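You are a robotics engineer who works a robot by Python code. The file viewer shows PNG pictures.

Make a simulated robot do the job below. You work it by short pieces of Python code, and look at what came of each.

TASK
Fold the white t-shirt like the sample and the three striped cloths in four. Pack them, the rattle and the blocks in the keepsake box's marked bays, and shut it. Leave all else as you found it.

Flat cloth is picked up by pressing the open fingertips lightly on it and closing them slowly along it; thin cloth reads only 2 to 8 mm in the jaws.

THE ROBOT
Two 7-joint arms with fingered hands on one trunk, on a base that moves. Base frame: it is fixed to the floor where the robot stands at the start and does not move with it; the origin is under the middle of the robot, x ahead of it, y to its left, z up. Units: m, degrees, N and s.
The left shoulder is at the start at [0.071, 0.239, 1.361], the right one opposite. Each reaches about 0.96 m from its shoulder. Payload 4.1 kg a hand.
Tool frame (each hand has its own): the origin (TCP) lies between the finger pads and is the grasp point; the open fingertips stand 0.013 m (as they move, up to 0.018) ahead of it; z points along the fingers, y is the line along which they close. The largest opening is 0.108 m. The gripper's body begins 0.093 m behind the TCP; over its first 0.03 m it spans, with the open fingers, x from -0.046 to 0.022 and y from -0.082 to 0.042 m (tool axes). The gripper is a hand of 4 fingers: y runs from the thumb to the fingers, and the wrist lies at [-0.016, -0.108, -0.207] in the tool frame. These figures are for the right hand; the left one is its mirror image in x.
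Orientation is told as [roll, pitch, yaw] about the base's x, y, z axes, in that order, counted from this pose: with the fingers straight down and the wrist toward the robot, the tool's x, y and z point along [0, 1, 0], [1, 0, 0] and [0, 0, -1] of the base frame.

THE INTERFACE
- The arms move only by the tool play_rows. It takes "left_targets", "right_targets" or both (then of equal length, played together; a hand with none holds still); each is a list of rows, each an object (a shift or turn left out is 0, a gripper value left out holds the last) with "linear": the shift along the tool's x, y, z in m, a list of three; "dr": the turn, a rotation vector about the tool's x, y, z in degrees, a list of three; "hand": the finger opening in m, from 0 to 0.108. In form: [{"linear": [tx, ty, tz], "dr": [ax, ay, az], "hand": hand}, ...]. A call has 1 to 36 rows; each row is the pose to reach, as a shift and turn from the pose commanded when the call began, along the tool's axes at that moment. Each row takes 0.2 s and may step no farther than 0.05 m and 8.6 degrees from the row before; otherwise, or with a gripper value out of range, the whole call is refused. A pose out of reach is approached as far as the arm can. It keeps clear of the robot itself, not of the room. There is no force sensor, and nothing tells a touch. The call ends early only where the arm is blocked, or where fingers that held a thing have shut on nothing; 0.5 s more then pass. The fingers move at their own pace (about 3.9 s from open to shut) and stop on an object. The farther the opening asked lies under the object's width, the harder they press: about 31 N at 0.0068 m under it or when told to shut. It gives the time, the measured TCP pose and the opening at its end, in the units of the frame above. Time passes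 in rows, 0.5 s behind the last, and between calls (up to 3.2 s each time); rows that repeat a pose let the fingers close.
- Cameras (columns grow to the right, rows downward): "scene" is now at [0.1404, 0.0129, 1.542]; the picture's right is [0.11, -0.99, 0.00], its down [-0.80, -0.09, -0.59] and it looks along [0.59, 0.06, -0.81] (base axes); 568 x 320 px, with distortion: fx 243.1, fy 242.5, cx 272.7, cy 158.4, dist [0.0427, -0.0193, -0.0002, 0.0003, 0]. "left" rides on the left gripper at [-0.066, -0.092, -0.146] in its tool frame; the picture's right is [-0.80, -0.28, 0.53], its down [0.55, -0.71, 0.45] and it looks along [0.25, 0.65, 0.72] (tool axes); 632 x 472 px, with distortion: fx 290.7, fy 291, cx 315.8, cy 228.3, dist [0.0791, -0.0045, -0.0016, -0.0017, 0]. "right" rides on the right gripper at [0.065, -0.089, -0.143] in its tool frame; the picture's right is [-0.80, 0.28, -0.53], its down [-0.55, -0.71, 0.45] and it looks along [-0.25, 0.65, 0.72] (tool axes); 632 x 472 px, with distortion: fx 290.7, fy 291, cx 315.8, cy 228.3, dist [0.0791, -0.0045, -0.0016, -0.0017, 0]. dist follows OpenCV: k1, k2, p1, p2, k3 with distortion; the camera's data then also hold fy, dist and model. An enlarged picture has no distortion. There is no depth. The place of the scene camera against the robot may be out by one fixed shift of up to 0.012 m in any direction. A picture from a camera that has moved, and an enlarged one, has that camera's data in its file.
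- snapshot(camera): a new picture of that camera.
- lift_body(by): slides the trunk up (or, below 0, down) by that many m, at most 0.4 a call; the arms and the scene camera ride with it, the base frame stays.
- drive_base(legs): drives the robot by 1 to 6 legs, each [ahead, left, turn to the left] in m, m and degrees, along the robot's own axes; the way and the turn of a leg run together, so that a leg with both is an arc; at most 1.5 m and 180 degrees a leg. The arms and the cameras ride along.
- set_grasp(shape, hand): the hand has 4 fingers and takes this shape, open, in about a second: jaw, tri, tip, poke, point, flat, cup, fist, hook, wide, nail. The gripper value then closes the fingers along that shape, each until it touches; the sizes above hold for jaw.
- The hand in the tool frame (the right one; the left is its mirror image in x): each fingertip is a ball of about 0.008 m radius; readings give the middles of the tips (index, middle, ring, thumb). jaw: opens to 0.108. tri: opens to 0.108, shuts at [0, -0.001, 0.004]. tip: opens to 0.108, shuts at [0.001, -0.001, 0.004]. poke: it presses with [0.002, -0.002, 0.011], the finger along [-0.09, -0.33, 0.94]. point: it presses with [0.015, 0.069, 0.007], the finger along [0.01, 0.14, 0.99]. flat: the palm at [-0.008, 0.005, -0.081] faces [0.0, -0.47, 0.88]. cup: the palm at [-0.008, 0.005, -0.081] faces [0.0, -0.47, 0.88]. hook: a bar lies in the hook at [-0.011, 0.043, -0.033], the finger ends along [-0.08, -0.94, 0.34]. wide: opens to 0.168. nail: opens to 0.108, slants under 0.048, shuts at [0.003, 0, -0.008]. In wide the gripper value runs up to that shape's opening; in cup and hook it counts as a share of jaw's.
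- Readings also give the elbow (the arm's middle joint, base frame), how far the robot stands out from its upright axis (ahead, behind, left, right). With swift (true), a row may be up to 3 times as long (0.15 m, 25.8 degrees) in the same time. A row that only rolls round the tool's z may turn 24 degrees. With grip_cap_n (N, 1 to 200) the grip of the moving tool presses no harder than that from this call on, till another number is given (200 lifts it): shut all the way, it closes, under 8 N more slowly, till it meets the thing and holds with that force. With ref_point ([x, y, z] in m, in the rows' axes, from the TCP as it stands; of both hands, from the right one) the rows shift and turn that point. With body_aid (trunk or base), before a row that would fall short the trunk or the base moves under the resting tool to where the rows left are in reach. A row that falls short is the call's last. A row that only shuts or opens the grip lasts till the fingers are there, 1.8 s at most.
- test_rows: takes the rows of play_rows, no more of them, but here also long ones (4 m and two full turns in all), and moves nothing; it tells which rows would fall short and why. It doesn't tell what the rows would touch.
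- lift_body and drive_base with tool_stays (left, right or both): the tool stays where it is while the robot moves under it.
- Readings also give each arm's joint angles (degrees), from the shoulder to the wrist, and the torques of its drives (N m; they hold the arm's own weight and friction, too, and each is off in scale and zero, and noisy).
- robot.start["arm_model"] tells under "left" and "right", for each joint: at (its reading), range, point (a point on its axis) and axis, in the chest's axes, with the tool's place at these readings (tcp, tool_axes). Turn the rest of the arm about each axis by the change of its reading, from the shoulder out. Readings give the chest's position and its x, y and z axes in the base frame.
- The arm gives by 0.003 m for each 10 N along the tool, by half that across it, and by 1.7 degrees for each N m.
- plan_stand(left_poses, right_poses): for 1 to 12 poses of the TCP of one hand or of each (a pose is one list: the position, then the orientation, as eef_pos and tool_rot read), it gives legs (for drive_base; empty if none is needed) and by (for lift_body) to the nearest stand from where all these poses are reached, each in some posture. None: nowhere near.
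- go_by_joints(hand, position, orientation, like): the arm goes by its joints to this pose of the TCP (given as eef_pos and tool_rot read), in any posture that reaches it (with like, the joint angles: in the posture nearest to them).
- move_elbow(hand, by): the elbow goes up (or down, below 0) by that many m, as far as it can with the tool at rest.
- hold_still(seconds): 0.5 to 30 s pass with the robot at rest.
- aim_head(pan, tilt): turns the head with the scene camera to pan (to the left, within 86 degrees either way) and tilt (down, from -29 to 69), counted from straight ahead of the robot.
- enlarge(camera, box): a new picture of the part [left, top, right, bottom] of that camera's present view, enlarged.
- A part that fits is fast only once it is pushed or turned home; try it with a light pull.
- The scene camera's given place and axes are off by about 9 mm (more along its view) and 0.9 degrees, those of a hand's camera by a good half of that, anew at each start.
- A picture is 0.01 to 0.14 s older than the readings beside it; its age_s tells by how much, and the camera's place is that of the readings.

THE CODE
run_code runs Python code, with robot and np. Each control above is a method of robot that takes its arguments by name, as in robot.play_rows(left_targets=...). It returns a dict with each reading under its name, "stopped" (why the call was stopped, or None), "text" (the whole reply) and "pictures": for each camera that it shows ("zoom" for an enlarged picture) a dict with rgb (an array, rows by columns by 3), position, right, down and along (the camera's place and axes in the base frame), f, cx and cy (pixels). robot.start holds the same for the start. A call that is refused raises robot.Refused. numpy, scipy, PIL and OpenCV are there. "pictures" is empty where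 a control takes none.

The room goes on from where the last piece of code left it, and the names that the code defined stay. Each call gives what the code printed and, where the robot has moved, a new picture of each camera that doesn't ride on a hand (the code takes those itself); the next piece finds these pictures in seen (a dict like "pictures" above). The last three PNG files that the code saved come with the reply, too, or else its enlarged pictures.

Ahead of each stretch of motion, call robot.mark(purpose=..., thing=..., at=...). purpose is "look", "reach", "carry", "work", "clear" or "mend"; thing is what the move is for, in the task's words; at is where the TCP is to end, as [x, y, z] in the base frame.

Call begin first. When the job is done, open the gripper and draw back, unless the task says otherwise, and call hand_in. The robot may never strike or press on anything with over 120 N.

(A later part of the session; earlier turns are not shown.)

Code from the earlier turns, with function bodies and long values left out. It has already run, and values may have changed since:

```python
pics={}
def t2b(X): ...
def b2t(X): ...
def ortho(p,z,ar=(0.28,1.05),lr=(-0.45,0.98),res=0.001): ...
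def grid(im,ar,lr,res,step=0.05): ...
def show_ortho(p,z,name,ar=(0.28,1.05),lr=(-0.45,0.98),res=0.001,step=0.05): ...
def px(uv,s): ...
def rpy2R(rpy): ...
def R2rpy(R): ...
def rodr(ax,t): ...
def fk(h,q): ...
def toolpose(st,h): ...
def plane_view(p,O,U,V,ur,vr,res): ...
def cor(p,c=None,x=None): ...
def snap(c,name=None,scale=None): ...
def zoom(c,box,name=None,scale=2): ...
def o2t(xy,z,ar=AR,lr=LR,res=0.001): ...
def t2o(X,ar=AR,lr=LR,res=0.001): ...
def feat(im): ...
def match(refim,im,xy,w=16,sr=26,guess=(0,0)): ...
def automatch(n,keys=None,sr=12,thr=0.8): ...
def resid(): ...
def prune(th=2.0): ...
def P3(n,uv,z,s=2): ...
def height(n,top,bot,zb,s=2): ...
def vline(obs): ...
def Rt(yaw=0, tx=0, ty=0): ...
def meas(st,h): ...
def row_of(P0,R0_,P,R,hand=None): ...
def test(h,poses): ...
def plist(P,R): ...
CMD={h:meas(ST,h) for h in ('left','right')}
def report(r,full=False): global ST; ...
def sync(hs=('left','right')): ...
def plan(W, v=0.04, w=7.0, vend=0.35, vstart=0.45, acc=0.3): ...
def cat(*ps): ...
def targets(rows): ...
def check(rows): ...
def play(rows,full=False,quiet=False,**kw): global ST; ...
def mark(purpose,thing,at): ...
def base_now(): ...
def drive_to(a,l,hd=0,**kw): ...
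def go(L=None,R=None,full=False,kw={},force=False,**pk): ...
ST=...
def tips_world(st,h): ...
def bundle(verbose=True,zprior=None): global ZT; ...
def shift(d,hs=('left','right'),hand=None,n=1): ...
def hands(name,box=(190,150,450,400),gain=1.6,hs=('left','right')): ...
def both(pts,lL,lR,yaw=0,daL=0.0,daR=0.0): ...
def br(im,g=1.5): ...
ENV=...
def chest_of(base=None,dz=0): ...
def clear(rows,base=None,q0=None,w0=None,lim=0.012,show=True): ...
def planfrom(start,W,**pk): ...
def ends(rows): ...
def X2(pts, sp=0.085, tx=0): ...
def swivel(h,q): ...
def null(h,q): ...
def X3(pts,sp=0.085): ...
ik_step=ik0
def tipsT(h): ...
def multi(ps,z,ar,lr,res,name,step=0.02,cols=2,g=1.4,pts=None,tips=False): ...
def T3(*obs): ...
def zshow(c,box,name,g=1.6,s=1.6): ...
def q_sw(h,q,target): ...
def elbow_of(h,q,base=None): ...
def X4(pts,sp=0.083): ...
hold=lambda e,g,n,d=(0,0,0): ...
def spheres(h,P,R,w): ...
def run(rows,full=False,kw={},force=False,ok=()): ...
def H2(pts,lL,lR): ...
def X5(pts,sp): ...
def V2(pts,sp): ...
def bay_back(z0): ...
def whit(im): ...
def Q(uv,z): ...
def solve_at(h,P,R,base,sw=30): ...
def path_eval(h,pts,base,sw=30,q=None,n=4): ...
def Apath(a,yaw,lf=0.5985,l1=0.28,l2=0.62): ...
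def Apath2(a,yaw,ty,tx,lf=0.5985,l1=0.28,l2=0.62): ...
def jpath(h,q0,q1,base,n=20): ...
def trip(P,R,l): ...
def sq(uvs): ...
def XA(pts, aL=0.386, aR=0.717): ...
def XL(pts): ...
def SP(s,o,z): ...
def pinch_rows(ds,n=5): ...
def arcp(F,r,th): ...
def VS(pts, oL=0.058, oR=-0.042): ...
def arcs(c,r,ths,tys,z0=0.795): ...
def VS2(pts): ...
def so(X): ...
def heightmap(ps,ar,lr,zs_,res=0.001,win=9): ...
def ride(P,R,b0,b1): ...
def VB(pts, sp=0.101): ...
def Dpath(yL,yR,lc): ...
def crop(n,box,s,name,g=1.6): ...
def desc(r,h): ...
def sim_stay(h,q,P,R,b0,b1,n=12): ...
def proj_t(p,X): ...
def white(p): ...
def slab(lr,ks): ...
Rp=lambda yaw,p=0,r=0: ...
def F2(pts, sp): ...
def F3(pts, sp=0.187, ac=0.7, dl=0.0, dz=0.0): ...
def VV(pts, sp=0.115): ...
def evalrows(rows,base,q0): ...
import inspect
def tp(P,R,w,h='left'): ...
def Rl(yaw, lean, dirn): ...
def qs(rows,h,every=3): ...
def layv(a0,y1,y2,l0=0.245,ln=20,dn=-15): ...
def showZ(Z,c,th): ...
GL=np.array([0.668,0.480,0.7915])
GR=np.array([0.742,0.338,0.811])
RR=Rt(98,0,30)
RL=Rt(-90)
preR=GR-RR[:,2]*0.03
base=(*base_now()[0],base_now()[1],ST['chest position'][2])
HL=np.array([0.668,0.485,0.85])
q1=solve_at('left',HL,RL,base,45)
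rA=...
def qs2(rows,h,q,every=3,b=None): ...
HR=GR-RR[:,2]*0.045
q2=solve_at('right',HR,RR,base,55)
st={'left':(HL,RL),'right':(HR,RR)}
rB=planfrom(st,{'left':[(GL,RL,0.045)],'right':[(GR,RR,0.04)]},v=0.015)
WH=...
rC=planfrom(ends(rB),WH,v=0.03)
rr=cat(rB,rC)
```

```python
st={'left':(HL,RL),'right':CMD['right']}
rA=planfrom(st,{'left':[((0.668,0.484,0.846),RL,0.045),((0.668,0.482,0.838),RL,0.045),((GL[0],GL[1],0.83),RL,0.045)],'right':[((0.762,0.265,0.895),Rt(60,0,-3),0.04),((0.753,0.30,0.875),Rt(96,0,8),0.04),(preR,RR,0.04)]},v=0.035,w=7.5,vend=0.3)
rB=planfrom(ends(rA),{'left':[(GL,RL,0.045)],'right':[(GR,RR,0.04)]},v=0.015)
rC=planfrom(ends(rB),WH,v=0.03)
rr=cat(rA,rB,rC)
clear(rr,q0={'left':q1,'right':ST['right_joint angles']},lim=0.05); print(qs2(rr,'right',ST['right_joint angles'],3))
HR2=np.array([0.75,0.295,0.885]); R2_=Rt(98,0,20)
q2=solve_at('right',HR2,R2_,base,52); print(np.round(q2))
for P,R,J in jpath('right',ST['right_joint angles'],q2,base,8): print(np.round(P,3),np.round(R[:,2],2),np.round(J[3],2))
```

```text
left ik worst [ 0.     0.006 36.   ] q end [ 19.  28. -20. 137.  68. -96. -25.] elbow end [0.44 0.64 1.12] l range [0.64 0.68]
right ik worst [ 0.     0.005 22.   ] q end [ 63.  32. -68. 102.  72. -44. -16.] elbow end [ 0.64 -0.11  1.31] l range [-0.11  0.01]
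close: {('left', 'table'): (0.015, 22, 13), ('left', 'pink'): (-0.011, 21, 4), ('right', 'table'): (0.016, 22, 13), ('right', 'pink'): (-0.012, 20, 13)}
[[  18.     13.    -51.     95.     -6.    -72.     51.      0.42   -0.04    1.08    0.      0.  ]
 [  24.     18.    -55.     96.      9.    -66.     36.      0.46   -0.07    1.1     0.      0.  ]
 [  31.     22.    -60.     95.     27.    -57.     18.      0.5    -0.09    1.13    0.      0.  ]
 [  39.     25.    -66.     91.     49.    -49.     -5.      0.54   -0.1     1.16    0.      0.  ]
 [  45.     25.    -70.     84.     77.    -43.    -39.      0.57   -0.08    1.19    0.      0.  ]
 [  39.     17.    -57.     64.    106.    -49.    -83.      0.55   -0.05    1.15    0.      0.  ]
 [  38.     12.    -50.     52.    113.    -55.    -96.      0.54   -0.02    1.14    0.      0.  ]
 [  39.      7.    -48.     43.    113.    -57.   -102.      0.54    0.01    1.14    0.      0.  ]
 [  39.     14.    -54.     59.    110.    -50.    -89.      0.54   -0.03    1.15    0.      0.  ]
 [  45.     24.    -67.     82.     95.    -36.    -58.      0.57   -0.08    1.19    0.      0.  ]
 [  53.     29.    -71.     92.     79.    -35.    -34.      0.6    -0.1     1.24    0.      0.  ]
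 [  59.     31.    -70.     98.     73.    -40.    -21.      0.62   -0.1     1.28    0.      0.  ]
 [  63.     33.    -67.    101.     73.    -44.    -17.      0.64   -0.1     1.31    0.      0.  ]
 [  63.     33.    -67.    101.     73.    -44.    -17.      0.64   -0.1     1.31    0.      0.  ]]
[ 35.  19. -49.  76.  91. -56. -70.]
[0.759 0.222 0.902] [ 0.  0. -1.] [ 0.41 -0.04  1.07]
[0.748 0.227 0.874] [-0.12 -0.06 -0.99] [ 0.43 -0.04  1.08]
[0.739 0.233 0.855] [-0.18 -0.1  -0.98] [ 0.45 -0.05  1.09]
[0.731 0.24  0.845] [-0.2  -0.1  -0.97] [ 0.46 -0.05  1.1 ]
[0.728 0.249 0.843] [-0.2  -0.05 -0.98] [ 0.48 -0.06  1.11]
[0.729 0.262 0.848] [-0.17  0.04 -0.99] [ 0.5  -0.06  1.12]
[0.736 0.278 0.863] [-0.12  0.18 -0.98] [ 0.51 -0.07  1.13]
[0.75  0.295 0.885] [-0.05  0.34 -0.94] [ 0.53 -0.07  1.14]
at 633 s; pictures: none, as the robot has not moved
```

```python
mark('reach','pink striped cloth (left corner of the short edge)',GL)
pl=plist(HL,RL)
r=robot.go_by_joints(hand='left',position=pl[:3],orientation=pl[3:],like=[float(v) for v in q1]); CMD['left']=(HL,RL); report(r,True)
mark('reach','pink striped cloth (right corner of the short edge)',GR)
rA=plan({'left':[((0.668,0.484,0.846),RL,0.045),((0.668,0.482,0.838),RL,0.045),((GL[0],GL[1],0.83),RL,0.045)],'right':[((0.762,0.265,0.895),Rt(60,0,-3),0.04),((0.753,0.30,0.875),Rt(96,0,8),0.04),(preR,RR,0.04)]},v=0.035,w=7.5,vend=0.3)
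run(rA,True,ok=('pink',))
hands('ph',(170,140,480,440),1.6)
zs=zshow('scene',(200,122,282,180),'pz_s',1.5,2.0)
print(tipsT('left'),tipsT('right'))
```

```text
L [0.668  0.4846 0.8505] err mm [ 0.  -0.4  0.5] deg [-0.2 -0.1  0. ] w 0.05 elbow [0.35 0.68 1.1 ]
   q [6.4, 32.8, -23.0, 101.0, 66.2, -76.3, -66.2] tau [10.28, 7.83, 5.15, 6.86, -0.05, 0.2, 0.06] 
   tips [[-0.0089, 0.0317, 0.0047], [0.01, 0.0329, 0.0044], [0.0261, 0.0331, 0.0003], [0.0028, -0.0326, 0.0027]]
R [0.765  0.2206 0.8995] err mm [ 0.   0.6 -0.5] deg [ 0.  -0.  -0.1] w 0.0465 elbow [ 0.42 -0.04  1.07]
   q [17.0, 11.8, -50.7, 95.5, -8.9, -72.9, 54.1] tau [13.89, -2.24, 3.48, 8.1, -1.51, 0.6, 0.01] 
   tips [[0.0083, 0.0314, 0.0031], [-0.0105, 0.0318, 0.0043], [-0.0274, 0.033, -0.0004], [-0.0031, -0.0334, 0.0027]]
base [0.206 0.248] 0.0 chest z 1.4281 out [0.63, 0.29, 0.52, 0.36] t 635.5
close {('left', 'pink'): (-0.002, 17, 0), ('right', 'pink'): (-0.008, 17, 3)}
L [0.6682 0.4797 0.8297] err mm [ 0.2 -0.3 -0.3] deg [-0.1 -0.2 -0.1] w 0.0452 elbow [0.35 0.67 1.1 ]
   q [6.7, 31.5, -24.3, 97.8, 65.3, -74.4, -68.0] tau [10.95, 6.91, 4.96, 7.54, -0.12, 0.2, 0.11] 
   tips [[-0.0098, 0.0302, 0.0048], [0.0104, 0.0304, 0.0041], [0.0266, 0.0311, 0.0006], [0.0035, -0.0316, 0.0023]]
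R [0.744  0.3232 0.8363] err mm [-0.1  0.  -0.7] deg [-0.   0.1  0.2] w 0.039 elbow [ 0.54 -0.03  1.14]
   q [36.5, 13.6, -50.0, 57.5, 110.9, -54.1, -93.5] tau [20.41, 1.36, 4.69, 6.15, 0.7, 0.02, 0.05] 
   tips [[0.0087, 0.0274, 0.0039], [-0.0105, 0.0279, 0.0036], [-0.0266, 0.0275, -0.0003], [-0.002, -0.0281, 0.0033]]
base [0.206 0.248] 0.0 chest z 1.428 out [0.62, 0.29, 0.51, 0.36] t 639.5
[[0.6585 0.4495 0.825 ]
 [0.6787 0.4493 0.8256]
 [0.6949 0.4486 0.8291]
 [0.6717 0.5113 0.8273]] [[0.7319 0.3474 0.8466]
 [0.7509 0.3504 0.8471]
 [0.7672 0.3503 0.8502]
 [0.7491 0.301  0.8194]]
at 639 s; pictures: scene, ph.png, pz_s.png
```

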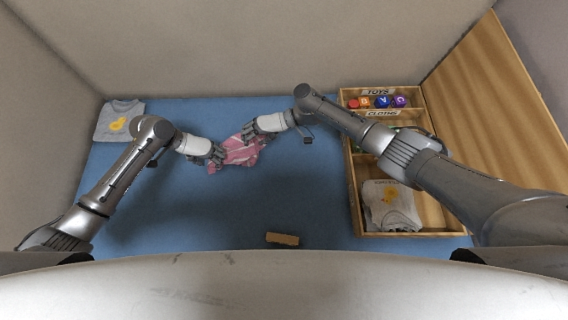

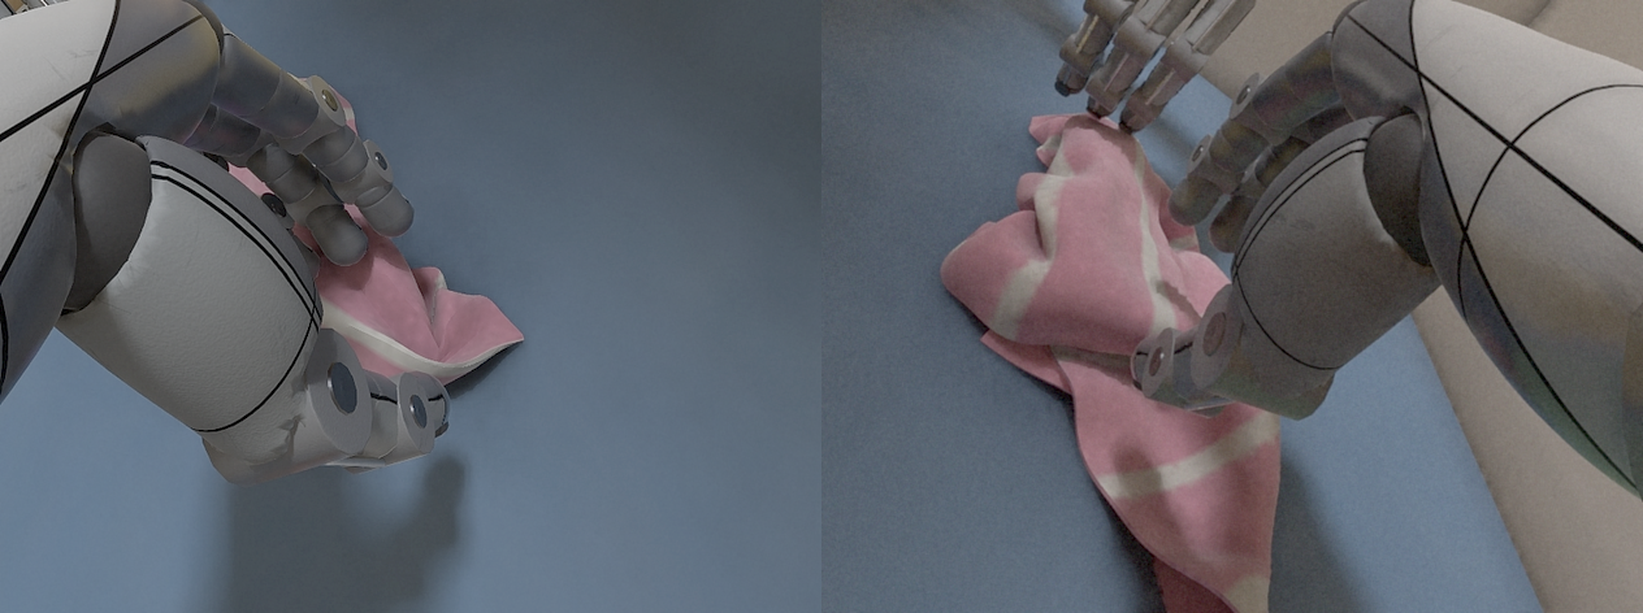

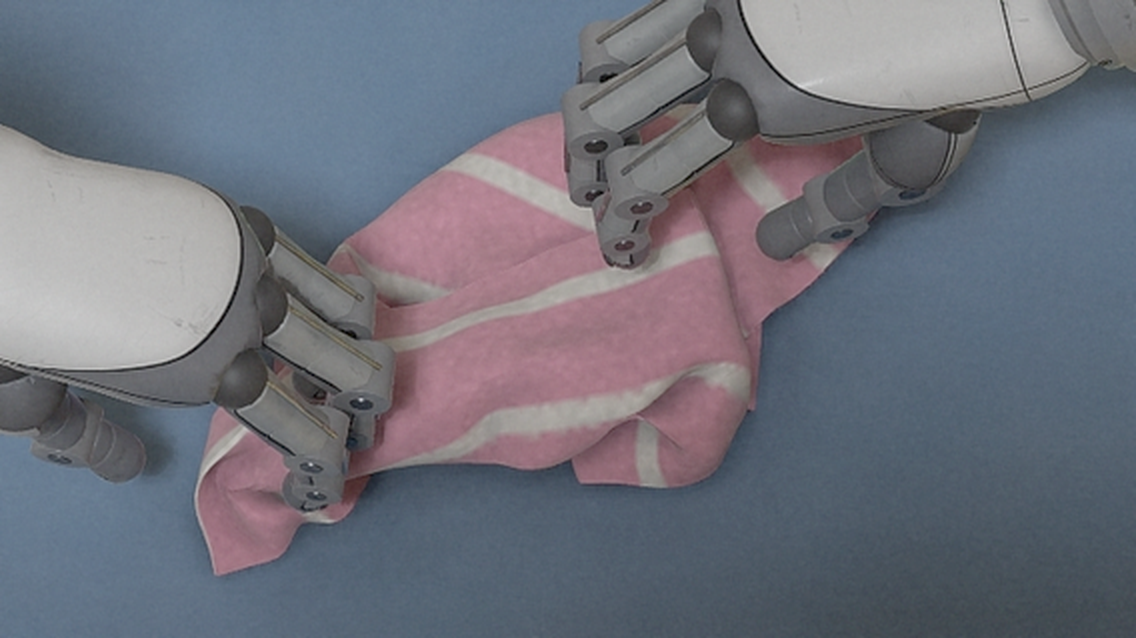

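```python
GL=np.array([0.666,0.481,0.7912]); GR=np.array([0.740,0.338,0.811])
rB=plan({'left':[(GL,RL,0.045)],'right':[(GR,RR,0.04)]},v=0.013,vend=0.3)
run(rB,ok=('pink',))
hands('ph0',(170,140,480,440),1.6)
r=play(shift((0,0,0),hand=0,n=1),full=True)
hands('ph',(170,140,480,440),1.6)
zs=zshow('scene',(200,122,282,180),'pz_s',1.5,2.0)
```

```text
close {('left', 'pink'): (-0.011, 3, 4), ('right', 'pink'): (-0.012, 2, 13)}
L [0.6667 0.4798 0.7934] err mm [ 0.7 -1.2  2.2] deg [-0.4 -0.   0. ] w 0.0453 elbow [0.36 0.66 1.1 ]
R [0.7395 0.338  0.8101] err mm [-0.5 -0.  -0.9] deg [0.1 0.1 0.2] w 0.039 elbow [0.54 0.   1.14]
base [0.206 0.248] 0.0 chest z 1.4281 out [0.63, 0.29, 0.5, 0.33] t 641.0
L [0.6668 0.4794 0.7933] err mm [ 0.8 -1.6  2.1] deg [-0.3 -0.   0.1] w 0.0 elbow [0.36 0.66 1.1 ]
   q [7.2, 29.7, -25.7, 91.2, 65.4, -71.0, -72.8] tau [9.1, 8.35, 3.16, 4.54, -0.7, -0.34, 0.13] 
   tips [[-0.0086, 0.0044, 0.0051], [0.0104, 0.0062, 0.0032], [0.0275, 0.003, 0.0018], [-0.0014, -0.0103, 0.0048]]
R [0.7394 0.339  0.8102] err mm [-0.6  1.  -0.8] deg [-0.   0.1  0.2] w 0.0 elbow [0.54 0.   1.14]
   q [37.3, 8.1, -47.8, 47.2, 110.9, -56.0, -99.9] tau [20.14, 2.35, 4.13, 4.88, 0.3, -0.09, -0.05] 
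   tips [[0.0102, 0.0064, 0.0051], [-0.0115, 0.0047, 0.0077], [-0.0272, 0.0002, 0.0001], [0.0012, -0.0065, 0.0046]]
base [0.206 0.248] 0.0 chest z 1.428 out [0.63, 0.29, 0.5, 0.33] t 643.7
at 644 s; pictures: scene, ph0.png, ph.png, pz_s.png
```

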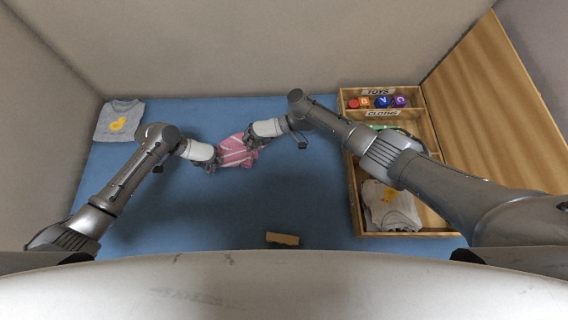

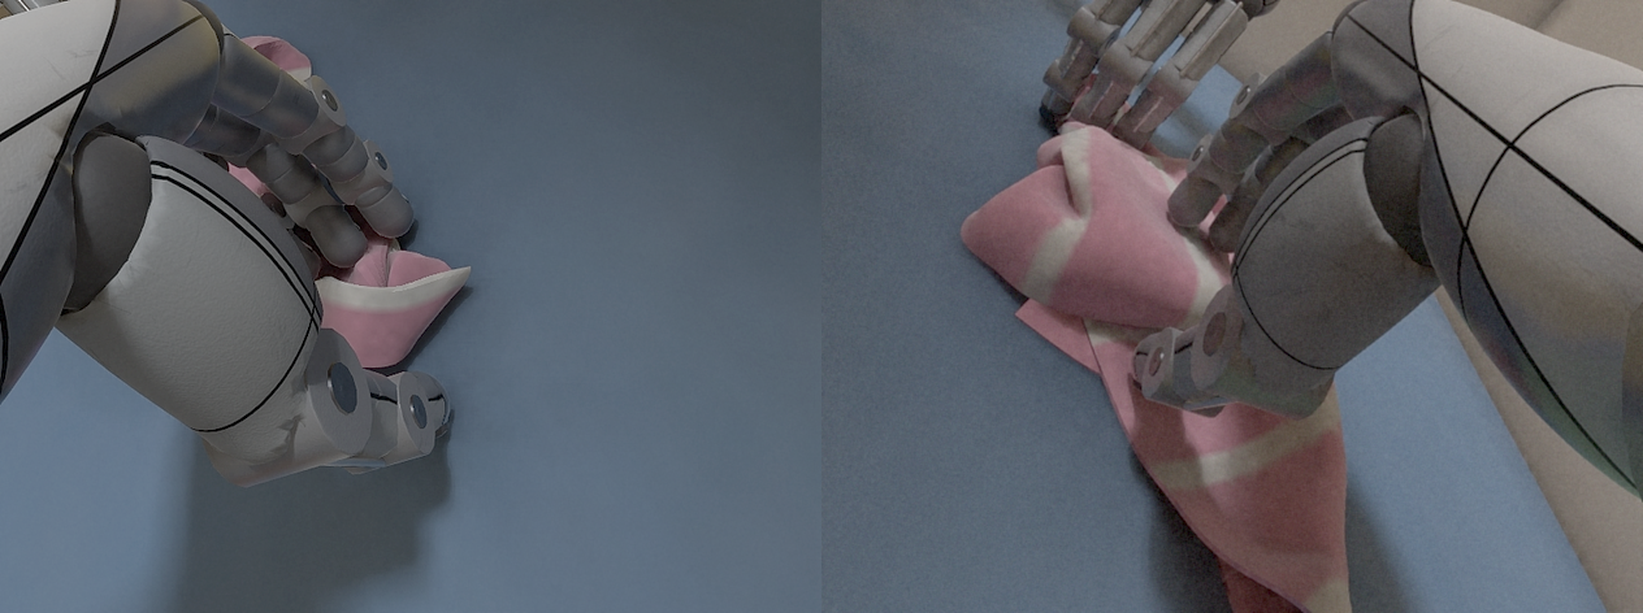

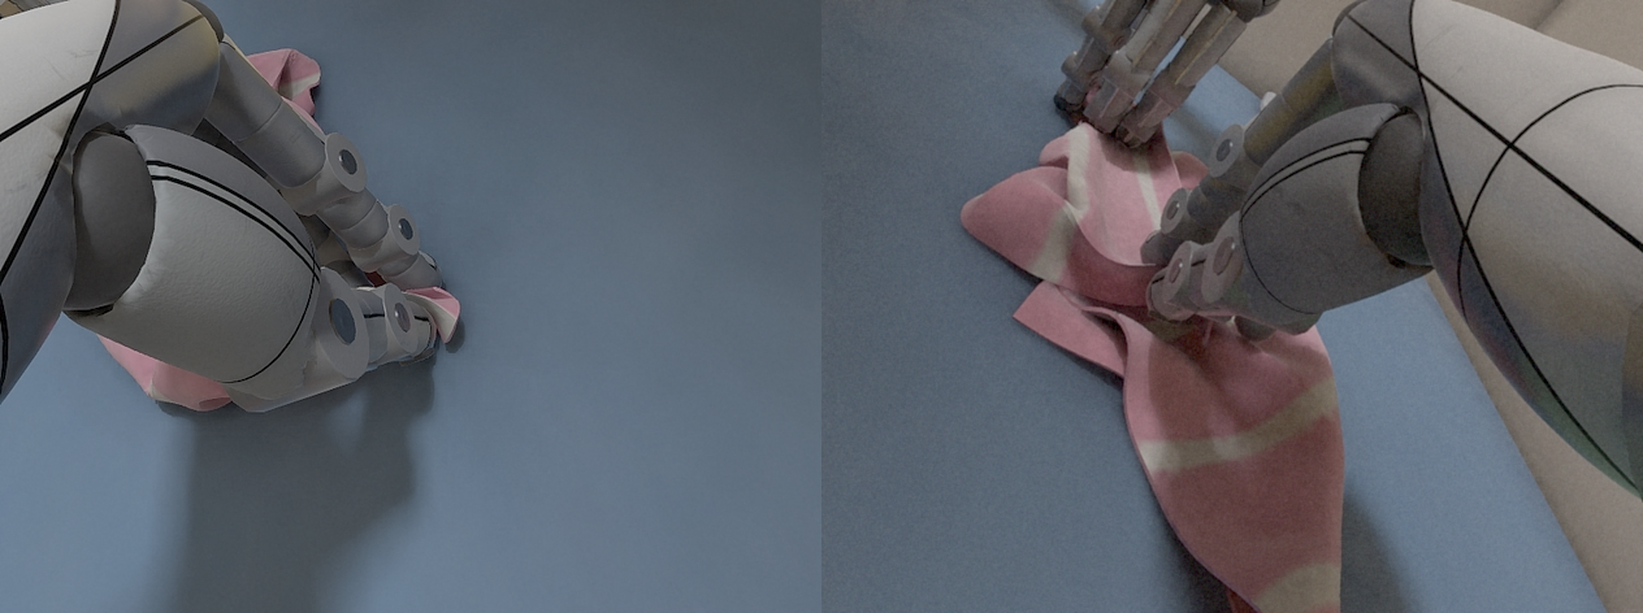

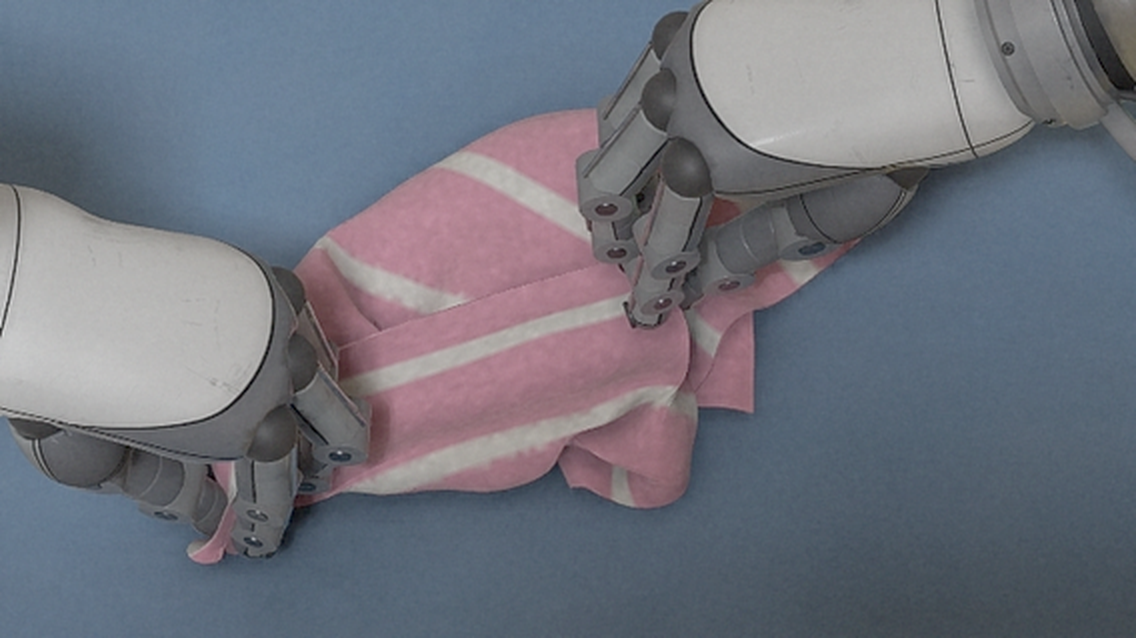

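```python
ENV.pop('pink',None)
mark('work','pink striped cloth (lift by its short edge)',(0.65,0.34,1.12))
W={'left':[((0.666,0.475,0.83),RL,0),((0.663,0.458,0.885),RL,0)],'right':[((0.741,0.338,0.84),Rt(97,0,27),0),((0.748,0.332,0.89),Rt(95,0,22),0)]}
run(plan(W,v=0.02,w=5,vstart=0.3,vend=0.6),True)
hands('ph',(120,120,520,472),1.6)
zs=zshow('scene',(200,112,300,180),'pz_s',1.5,2.0)
```

```text
close {}
L [0.6629 0.4585 0.8849] err mm [-0.1  0.5 -0.1] deg [-0.1 -0.1 -0.1] w 0.0 elbow [0.35 0.68 1.1 ]
   q [6.3, 32.7, -23.6, 108.4, 64.3, -78.8, -59.1] tau [10.92, 6.59, 5.01, 7.12, -0.2, 0.14, 0.07] 
   tips [[-0.0086, 0.0044, 0.0051], [0.009, 0.006, 0.0029], [0.0278, 0.0007, 0.0009], [-0.0015, -0.0094, 0.0029]]
R [0.7479 0.3321 0.8897] err mm [-0.1  0.1 -0.3] deg [-0.2 -0.1  0. ] w 0.0 elbow [ 0.56 -0.08  1.16]
   q [40.5, 22.0, -61.6, 79.0, 98.2, -40.9, -65.3] tau [19.97, 2.03, 7.3, 5.24, 0.09, 0.42, 0.01] 
   tips [[0.0102, 0.0064, 0.0051], [-0.0115, 0.0047, 0.0077], [-0.0272, 0.0002, 0.0001], [0.0009, -0.0042, 0.0045]]
base [0.206 0.248] 0.0 chest z 1.4275 out [0.62, 0.29, 0.52, 0.4] t 645.6
at 646 s; pictures: scene, ph.png, pz_s.png
```

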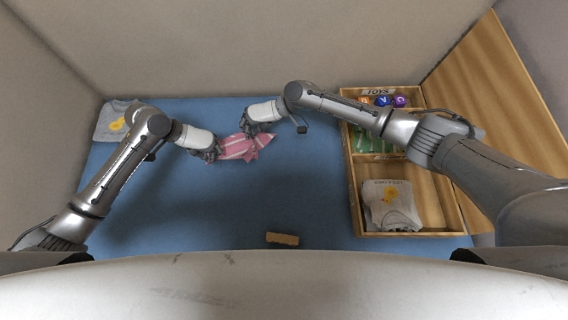

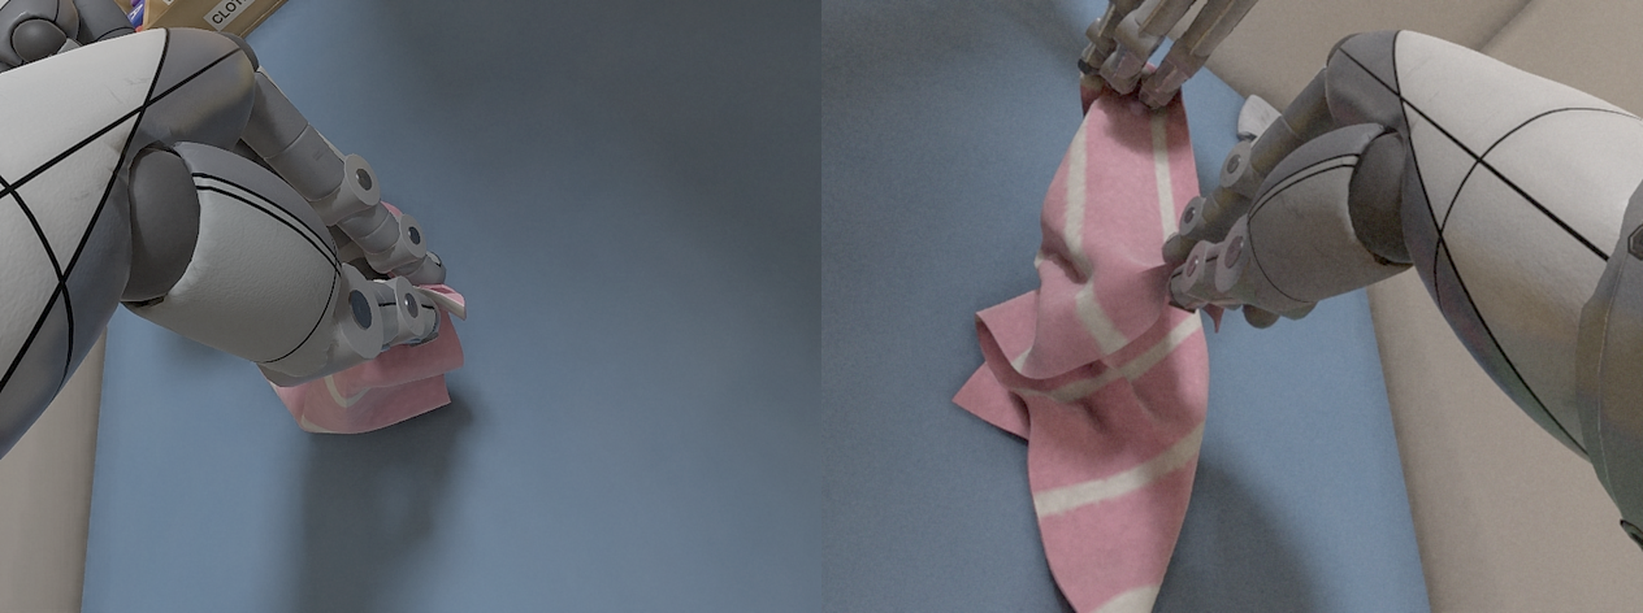

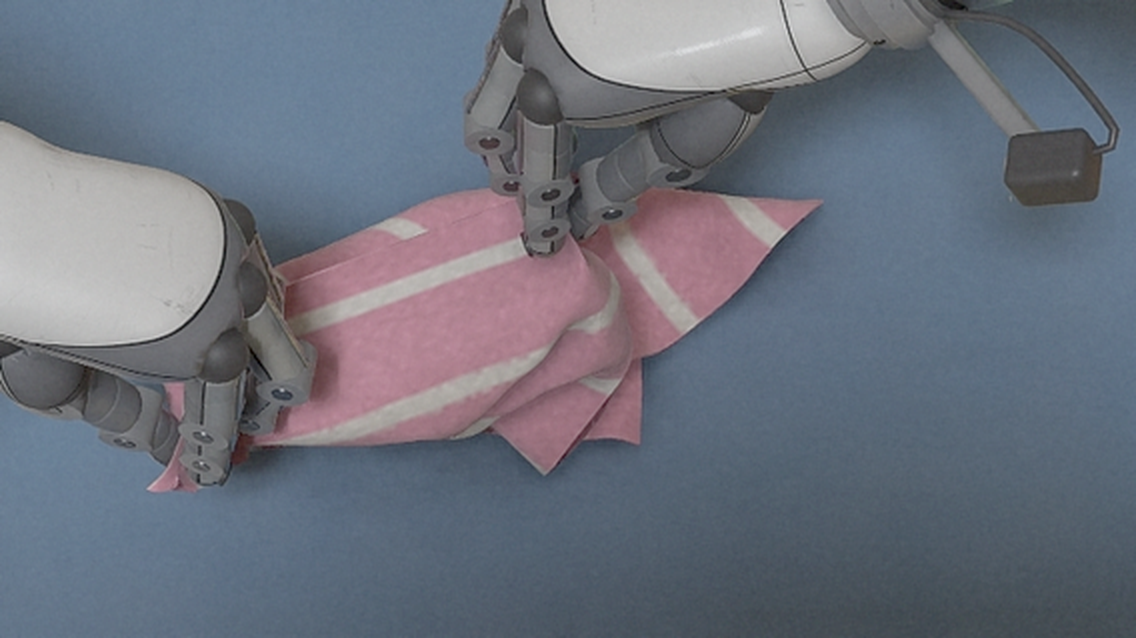

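```python
W={'left':[((0.66,0.462,0.99),Rp(-90,0,-2),0),((0.658,0.46,1.125),Rp(-88,3,-5),0)],'right':[((0.782,0.378,0.99),Rp(92,5,16),0),((0.803,0.44,1.125),Rp(88,10,12),0)]}
rows=plan(W,v=0.028,w=5,vend=0.2); print(np.round([np.linalg.norm(a[0]-b[0]) for a,b in zip(rows['left'],rows['right'])],3)); clear(rows,lim=0.05)
mark('work','pink striped cloth (lift by its short edge)',(0.658,0.46,1.125))
run(rows,True)
s=snap('scene','pk_s',2.2)
hands('ph',(0,100,632,472),1.6)
zs=zshow('scene',(150,70,280,170),'pz_s',1.5,2.0)
```

```text
[0.151 0.151 0.15  0.149 0.148 0.147 0.146 0.146 0.146 0.146 0.146 0.146]
left ik worst [0.   0.02 0.  ] q end [ 13.  42.  -6. 134.  84. -92. -34.] elbow end [0.4  0.73 1.16] l range [0.68 0.73]
right ik worst [ 0.     0.013 10.   ] q end [ 62.  19. -65.  96.  60. -47.  -8.] elbow end [ 0.65 -0.02  1.27] l range [-0.08 -0.02]
close: {}
close {}
L [0.659  0.4604 1.1249] err mm [ 1.   0.4 -0.1] deg [ 0.2 -0.   0.2] w 0.0 elbow [0.4  0.73 1.16]
   q [13.3, 42.0, -6.6, 134.9, 83.4, -92.1, -33.8] tau [11.84, 9.71, 5.64, 4.08, -0.16, 0.57, 0.12] 
   tips [[-0.0086, 0.0044, 0.0051], [0.009, 0.006, 0.0029], [0.0278, 0.0007, 0.0009], [-0.0015, -0.0094, 0.0029]]
R [0.8029 0.4412 1.1242] err mm [-0.1  1.2 -0.8] deg [-0.2 -0.  -0.2] w 0.0 elbow [ 0.64 -0.02  1.27]
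   q [61.3, 18.9, -64.3, 96.7, 60.0, -47.7, -7.8] tau [22.85, 2.47, 9.62, 3.69, -1.15, 1.12, -0.02] 
   tips [[0.0102, 0.0063, 0.0057], [-0.0115, 0.0047, 0.0077], [-0.0272, 0.0002, 0.0001], [0.0009, -0.0042, 0.0045]]
base [0.206 0.248] 0.0 chest z 1.428 out [0.63, 0.29, 0.57, 0.33] t 648.5
at 650 s; pictures: scene, pk_s.png, ph.png, pz_s.png
```

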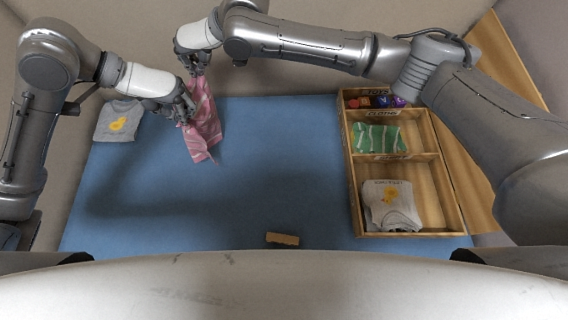

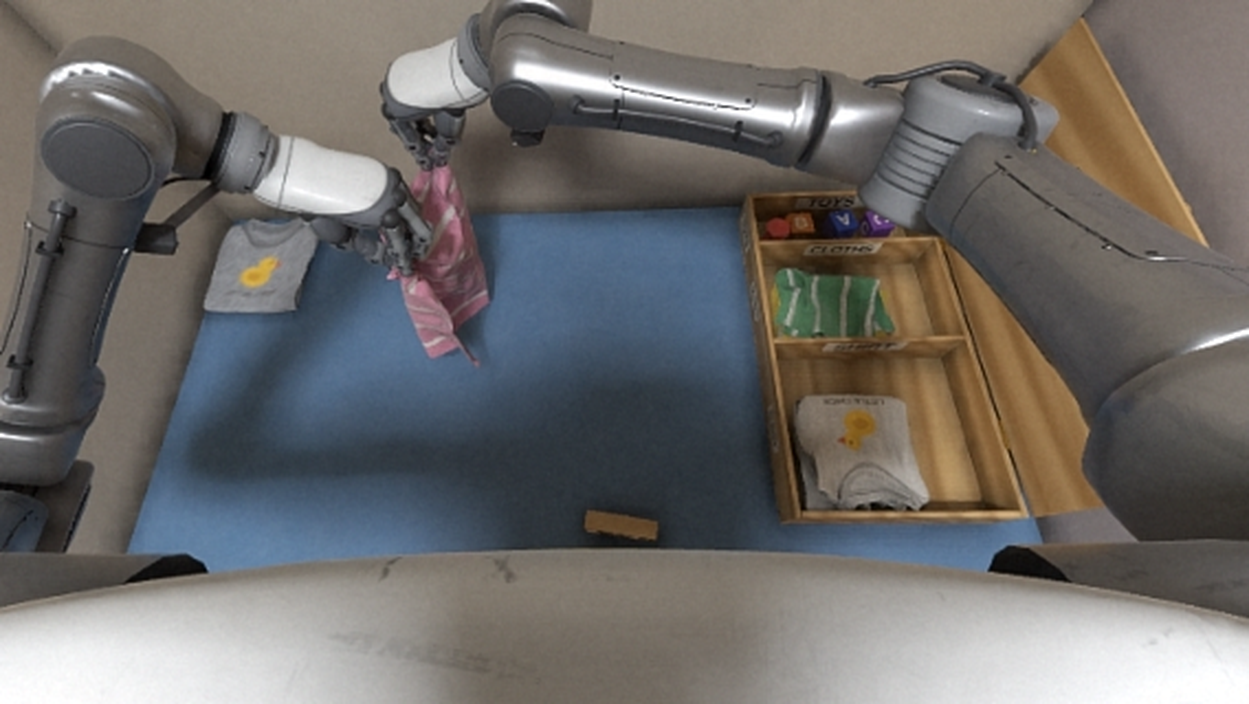

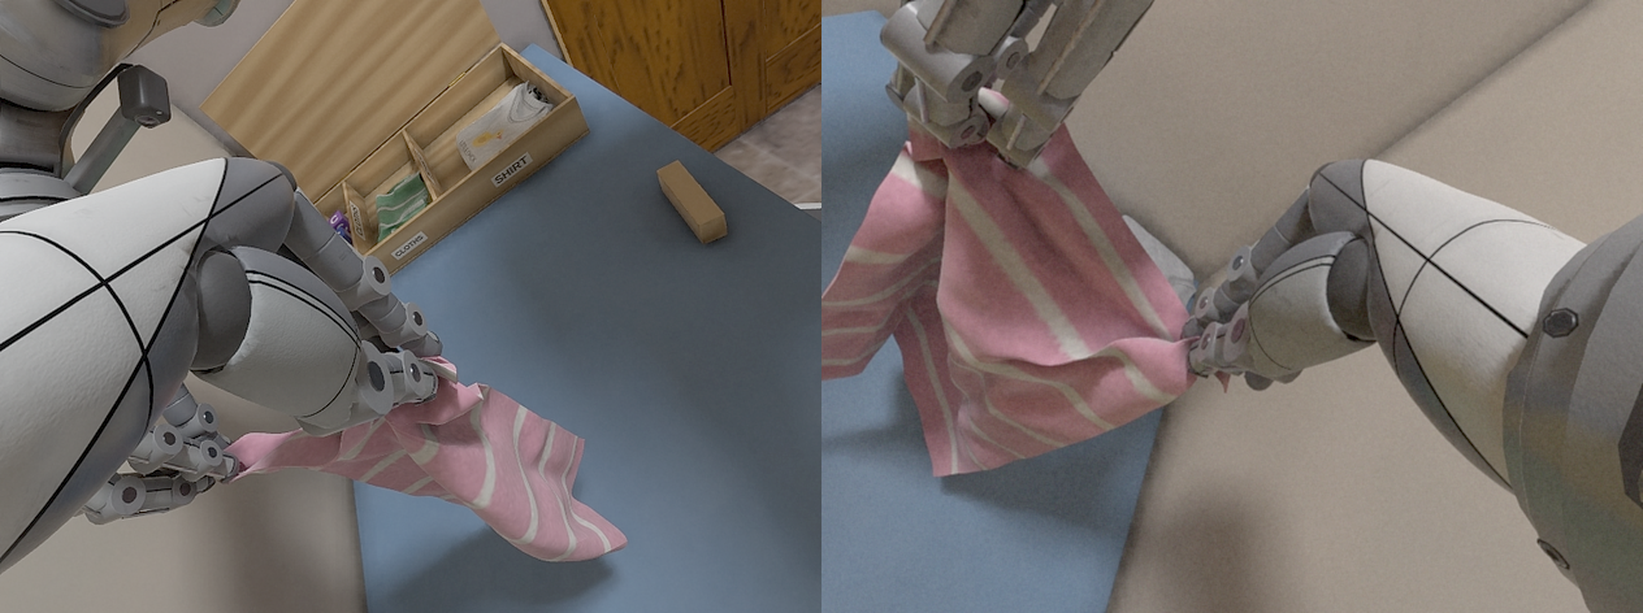

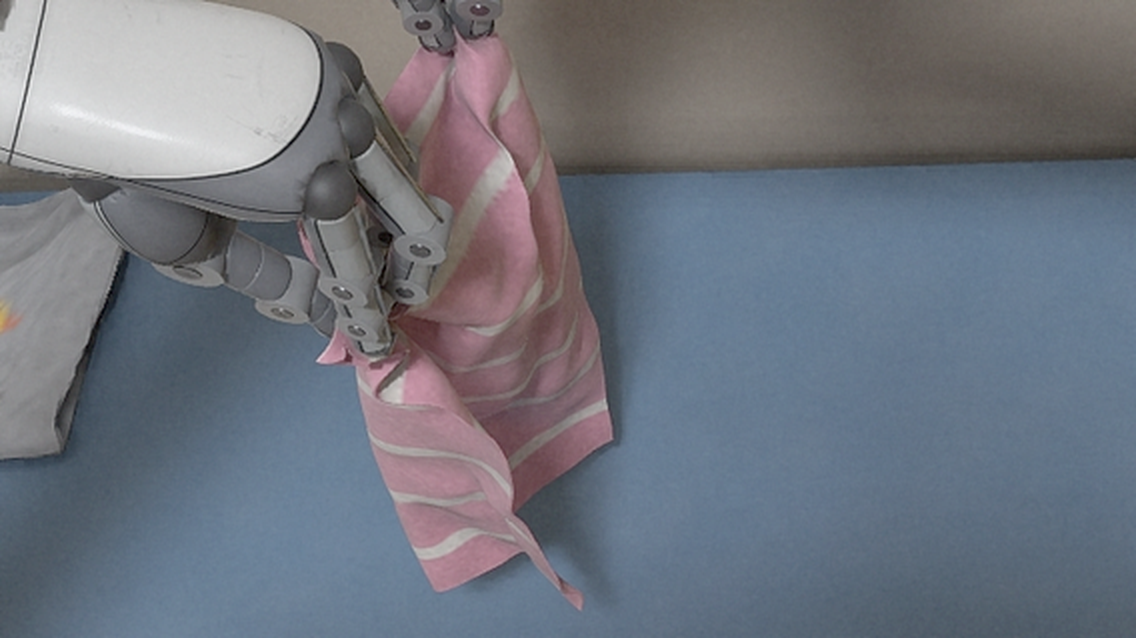

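```python
zs=zshow('scene',(160,90,260,175),'pz_s',1.5,2.0)
zl=zshow('left',(150,330,520,472),'pz_l',1.6,2.0)
zr=zshow('right',(0,120,330,450),'pz_r',1.6,1.8)
print(b2t(pics['pz_s']['position']),b2t(pics['pz_l']['position']),b2t(pics['pz_r']['position']))
```

```text
[0.3357 0.2486 1.5923] [0.5836 0.5623 1.2592] [0.7137 0.3275 1.2321]
at 651 s; pictures: pz_s.png, pz_l.png, pz_r.png
```

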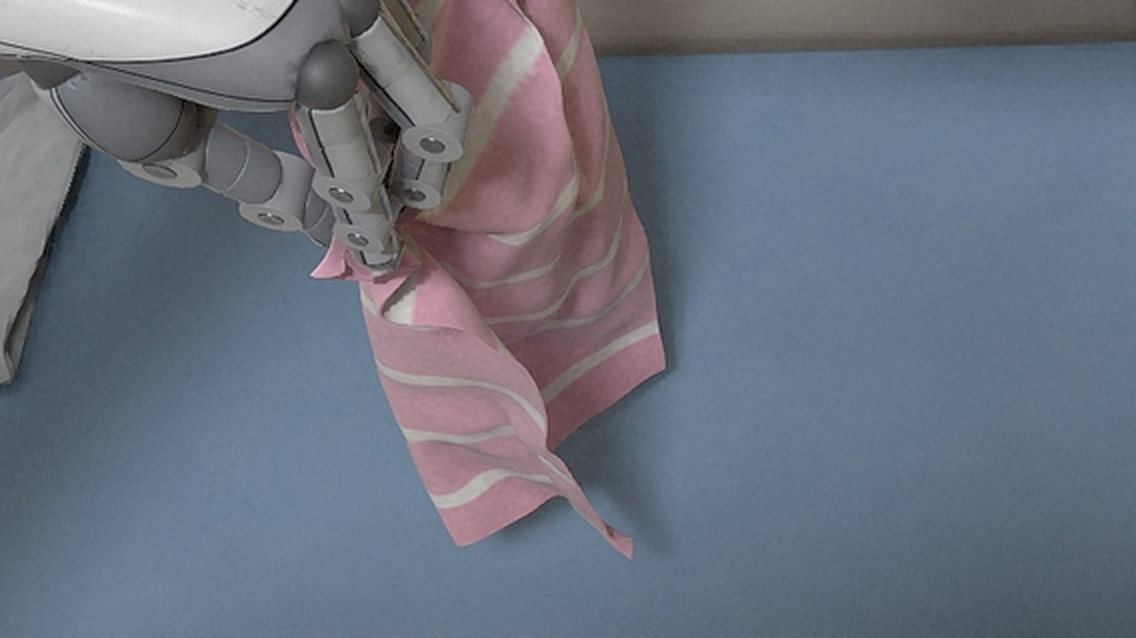

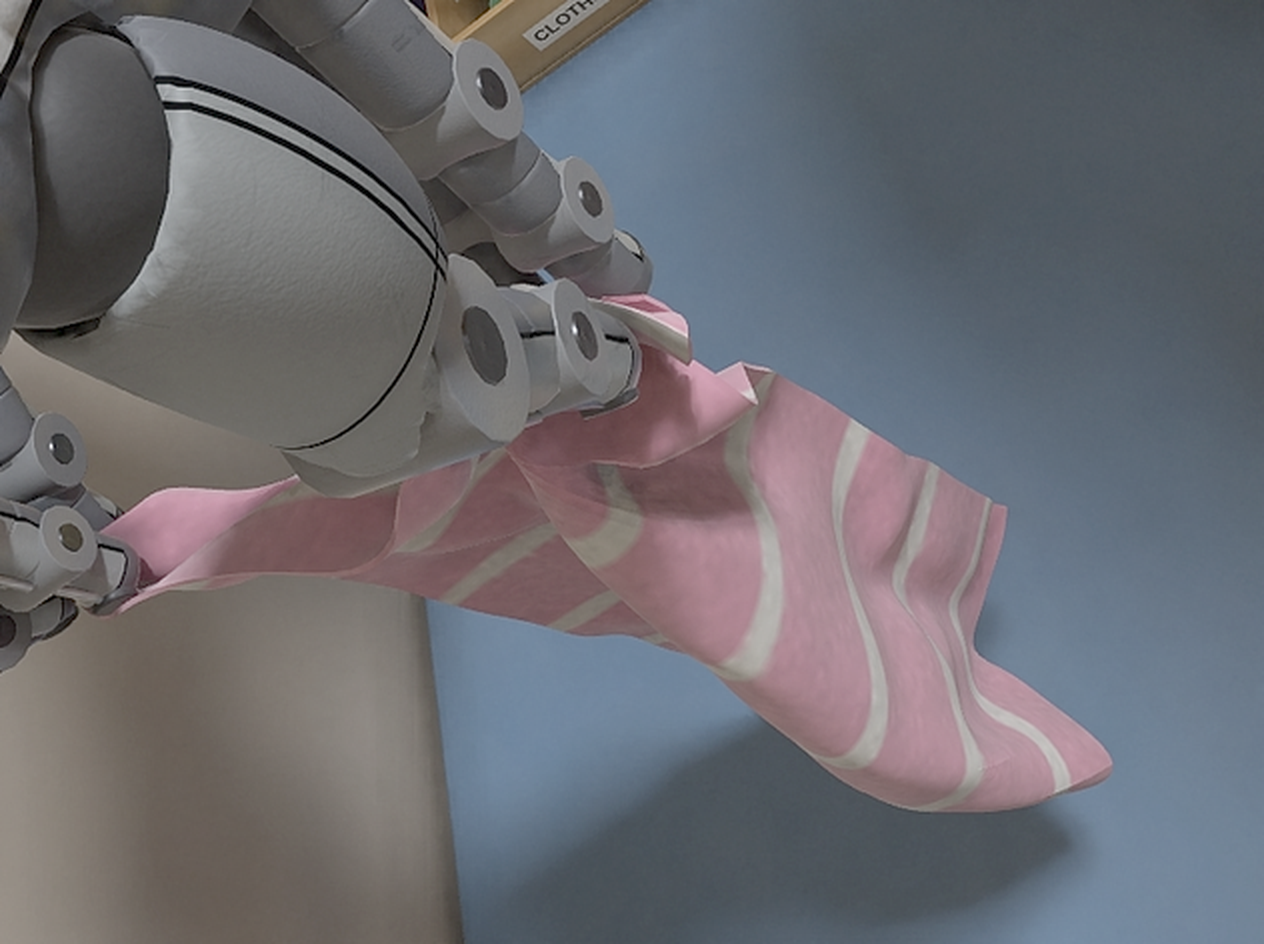

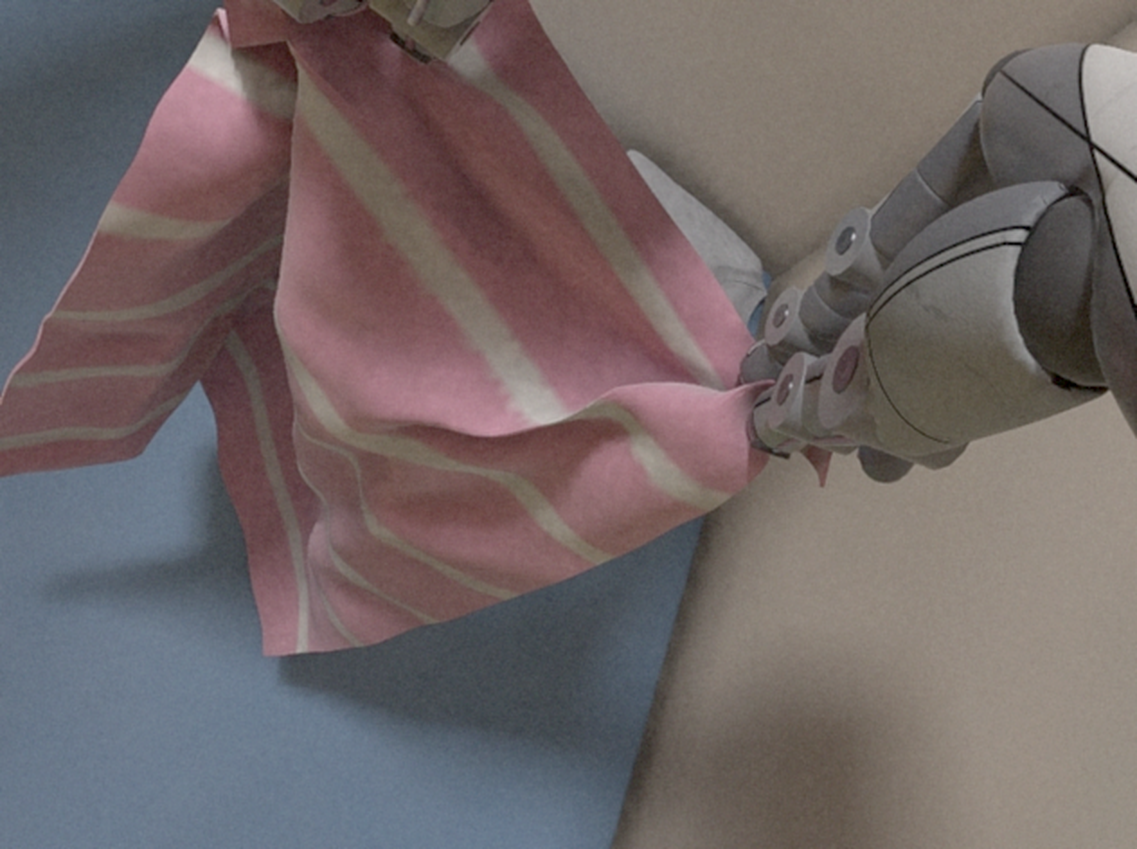

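```python
print('P2',T3(('pz_s',(632,558),2),('pz_l',(1005,505),2)),'apex',T3(('pz_s',(460,545),2),('pz_l',(1110,770),2)),'P3',T3(('pz_s',(666,368),2),('pz_r',(264,656),1.8)))
def FF(pts,sp):  # aL,l,z,leanL,pitchL,leanR,pitchR,open
    return {'left':[((a,l,z),Rp(-90,pl,rl),g) for a,l,z,rl,pl,rr,pr,g in pts],'right':[((a+sp,l-0.012,z),Rp(90,pr,rr),g) for a,l,z,rl,pl,rr,pr,g in pts]}
pts=[(0.648,0.33,1.127,-5,3,6,8,0),(0.636,0.205,1.122,-5,3,0,8,0),(0.632,0.19,1.10,-3,3,0,8,0),(0.63,0.27,1.03,0,3,3,8,0),(0.624,0.41,0.91,3,2,8,6,0),(0.618,0.525,0.815,5,0,14,4,0)]
rows=plan(FF(pts,0.146),v=0.026,w=5,vend=0.25); print(check(rows)); clear(rows,lim=0.06); print(qs2(rows,'left',ST['left_joint angles'],5)); print(qs2(rows,'right',ST['right_joint angles'],5))
```

```text
P2 (array([0.6536, 0.4348, 0.8615]), [[0.5, -1.2], [1.7, 0.1]]) apex (array([0.6643, 0.5144, 0.8549]), [[0.6, -1.1], [2.0, 0.3]]) P3 (array([0.7714, 0.4383, 0.818 ]), [[-0.3, -0.1], [-0.3, 0.3]])
(31, ['right hand would fall short: row 31 (row 31: the arm is stretched; short by 0.009 m and 0.0 degrees; the last pose is in reach with the trunk moved by -0.15 m; with body_aid the robot looks for a place from which the rows are in reach)'])
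left ik worst [0.    0.011 0.   ] q end [  3.  43. -34. 103.  66. -64. -64.] elbow end [0.33 0.73 1.14] l range [0.55 0.73]
right ik worst [ 0.008  0.089 30.   ] q end [ 53. -20. -50.  16.  94. -35. -87.] elbow end [0.54 0.2  1.21] l range [-0.22  0.2 ]
close: {('left', 'table'): (0.041, 30, 13), ('right', 'table'): (0.034, 30, 13), ('right', 'rightwall'): (0.056, 11, 25)}
[[ 15.    41.    -8.   134.    82.   -92.   -33.     0.4    0.73   1.16   0.     0.  ]
 [ 22.    30.   -24.   137.    68.   -92.   -22.     0.45   0.66   1.13   0.     0.  ]
 [ 29.    17.   -39.   132.    53.   -92.   -13.     0.49   0.56   1.12   0.     0.  ]
 [ 20.    24.   -42.   129.    49.   -86.   -22.     0.44   0.61   1.1    0.     0.  ]
 [ 11.    33.   -38.   124.    53.   -77.   -36.     0.38   0.68   1.11   0.     0.  ]
 [  6.    40.   -35.   114.    60.   -69.   -51.     0.34   0.72   1.13   0.     0.  ]
 [  4.    43.   -34.   102.    66.   -64.   -64.     0.33   0.73   1.14   0.     0.  ]
 [  4.    43.   -34.   102.    66.   -64.   -64.     0.33   0.73   1.14   0.     0.  ]]
[[ 62.    20.   -64.    96.    63.   -48.   -10.     0.64  -0.03   1.27   0.     0.  ]
 [ 60.    34.   -63.   107.    71.   -53.   -14.     0.63  -0.12   1.3    0.     0.  ]
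 [ 57.    49.   -62.   116.    77.   -56.   -20.     0.59  -0.21   1.32   0.     0.  ]
 [ 51.    39.   -66.   108.    67.   -50.   -20.     0.59  -0.16   1.26   0.     0.  ]
 [ 49.    24.   -70.    92.    62.   -43.   -23.     0.59  -0.07   1.2    0.     0.  ]
 [ 49.     6.   -73.    66.    71.   -32.   -36.     0.58   0.04   1.18   0.     0.  ]
 [ 53.   -19.   -50.    18.    94.   -35.   -86.     0.54   0.2    1.21  13.     0.  ]
 [ 53.   -19.   -50.    18.    94.   -35.   -86.     0.54   0.2    1.21  13.     0.  ]]
at 651 s; pictures: scene
```

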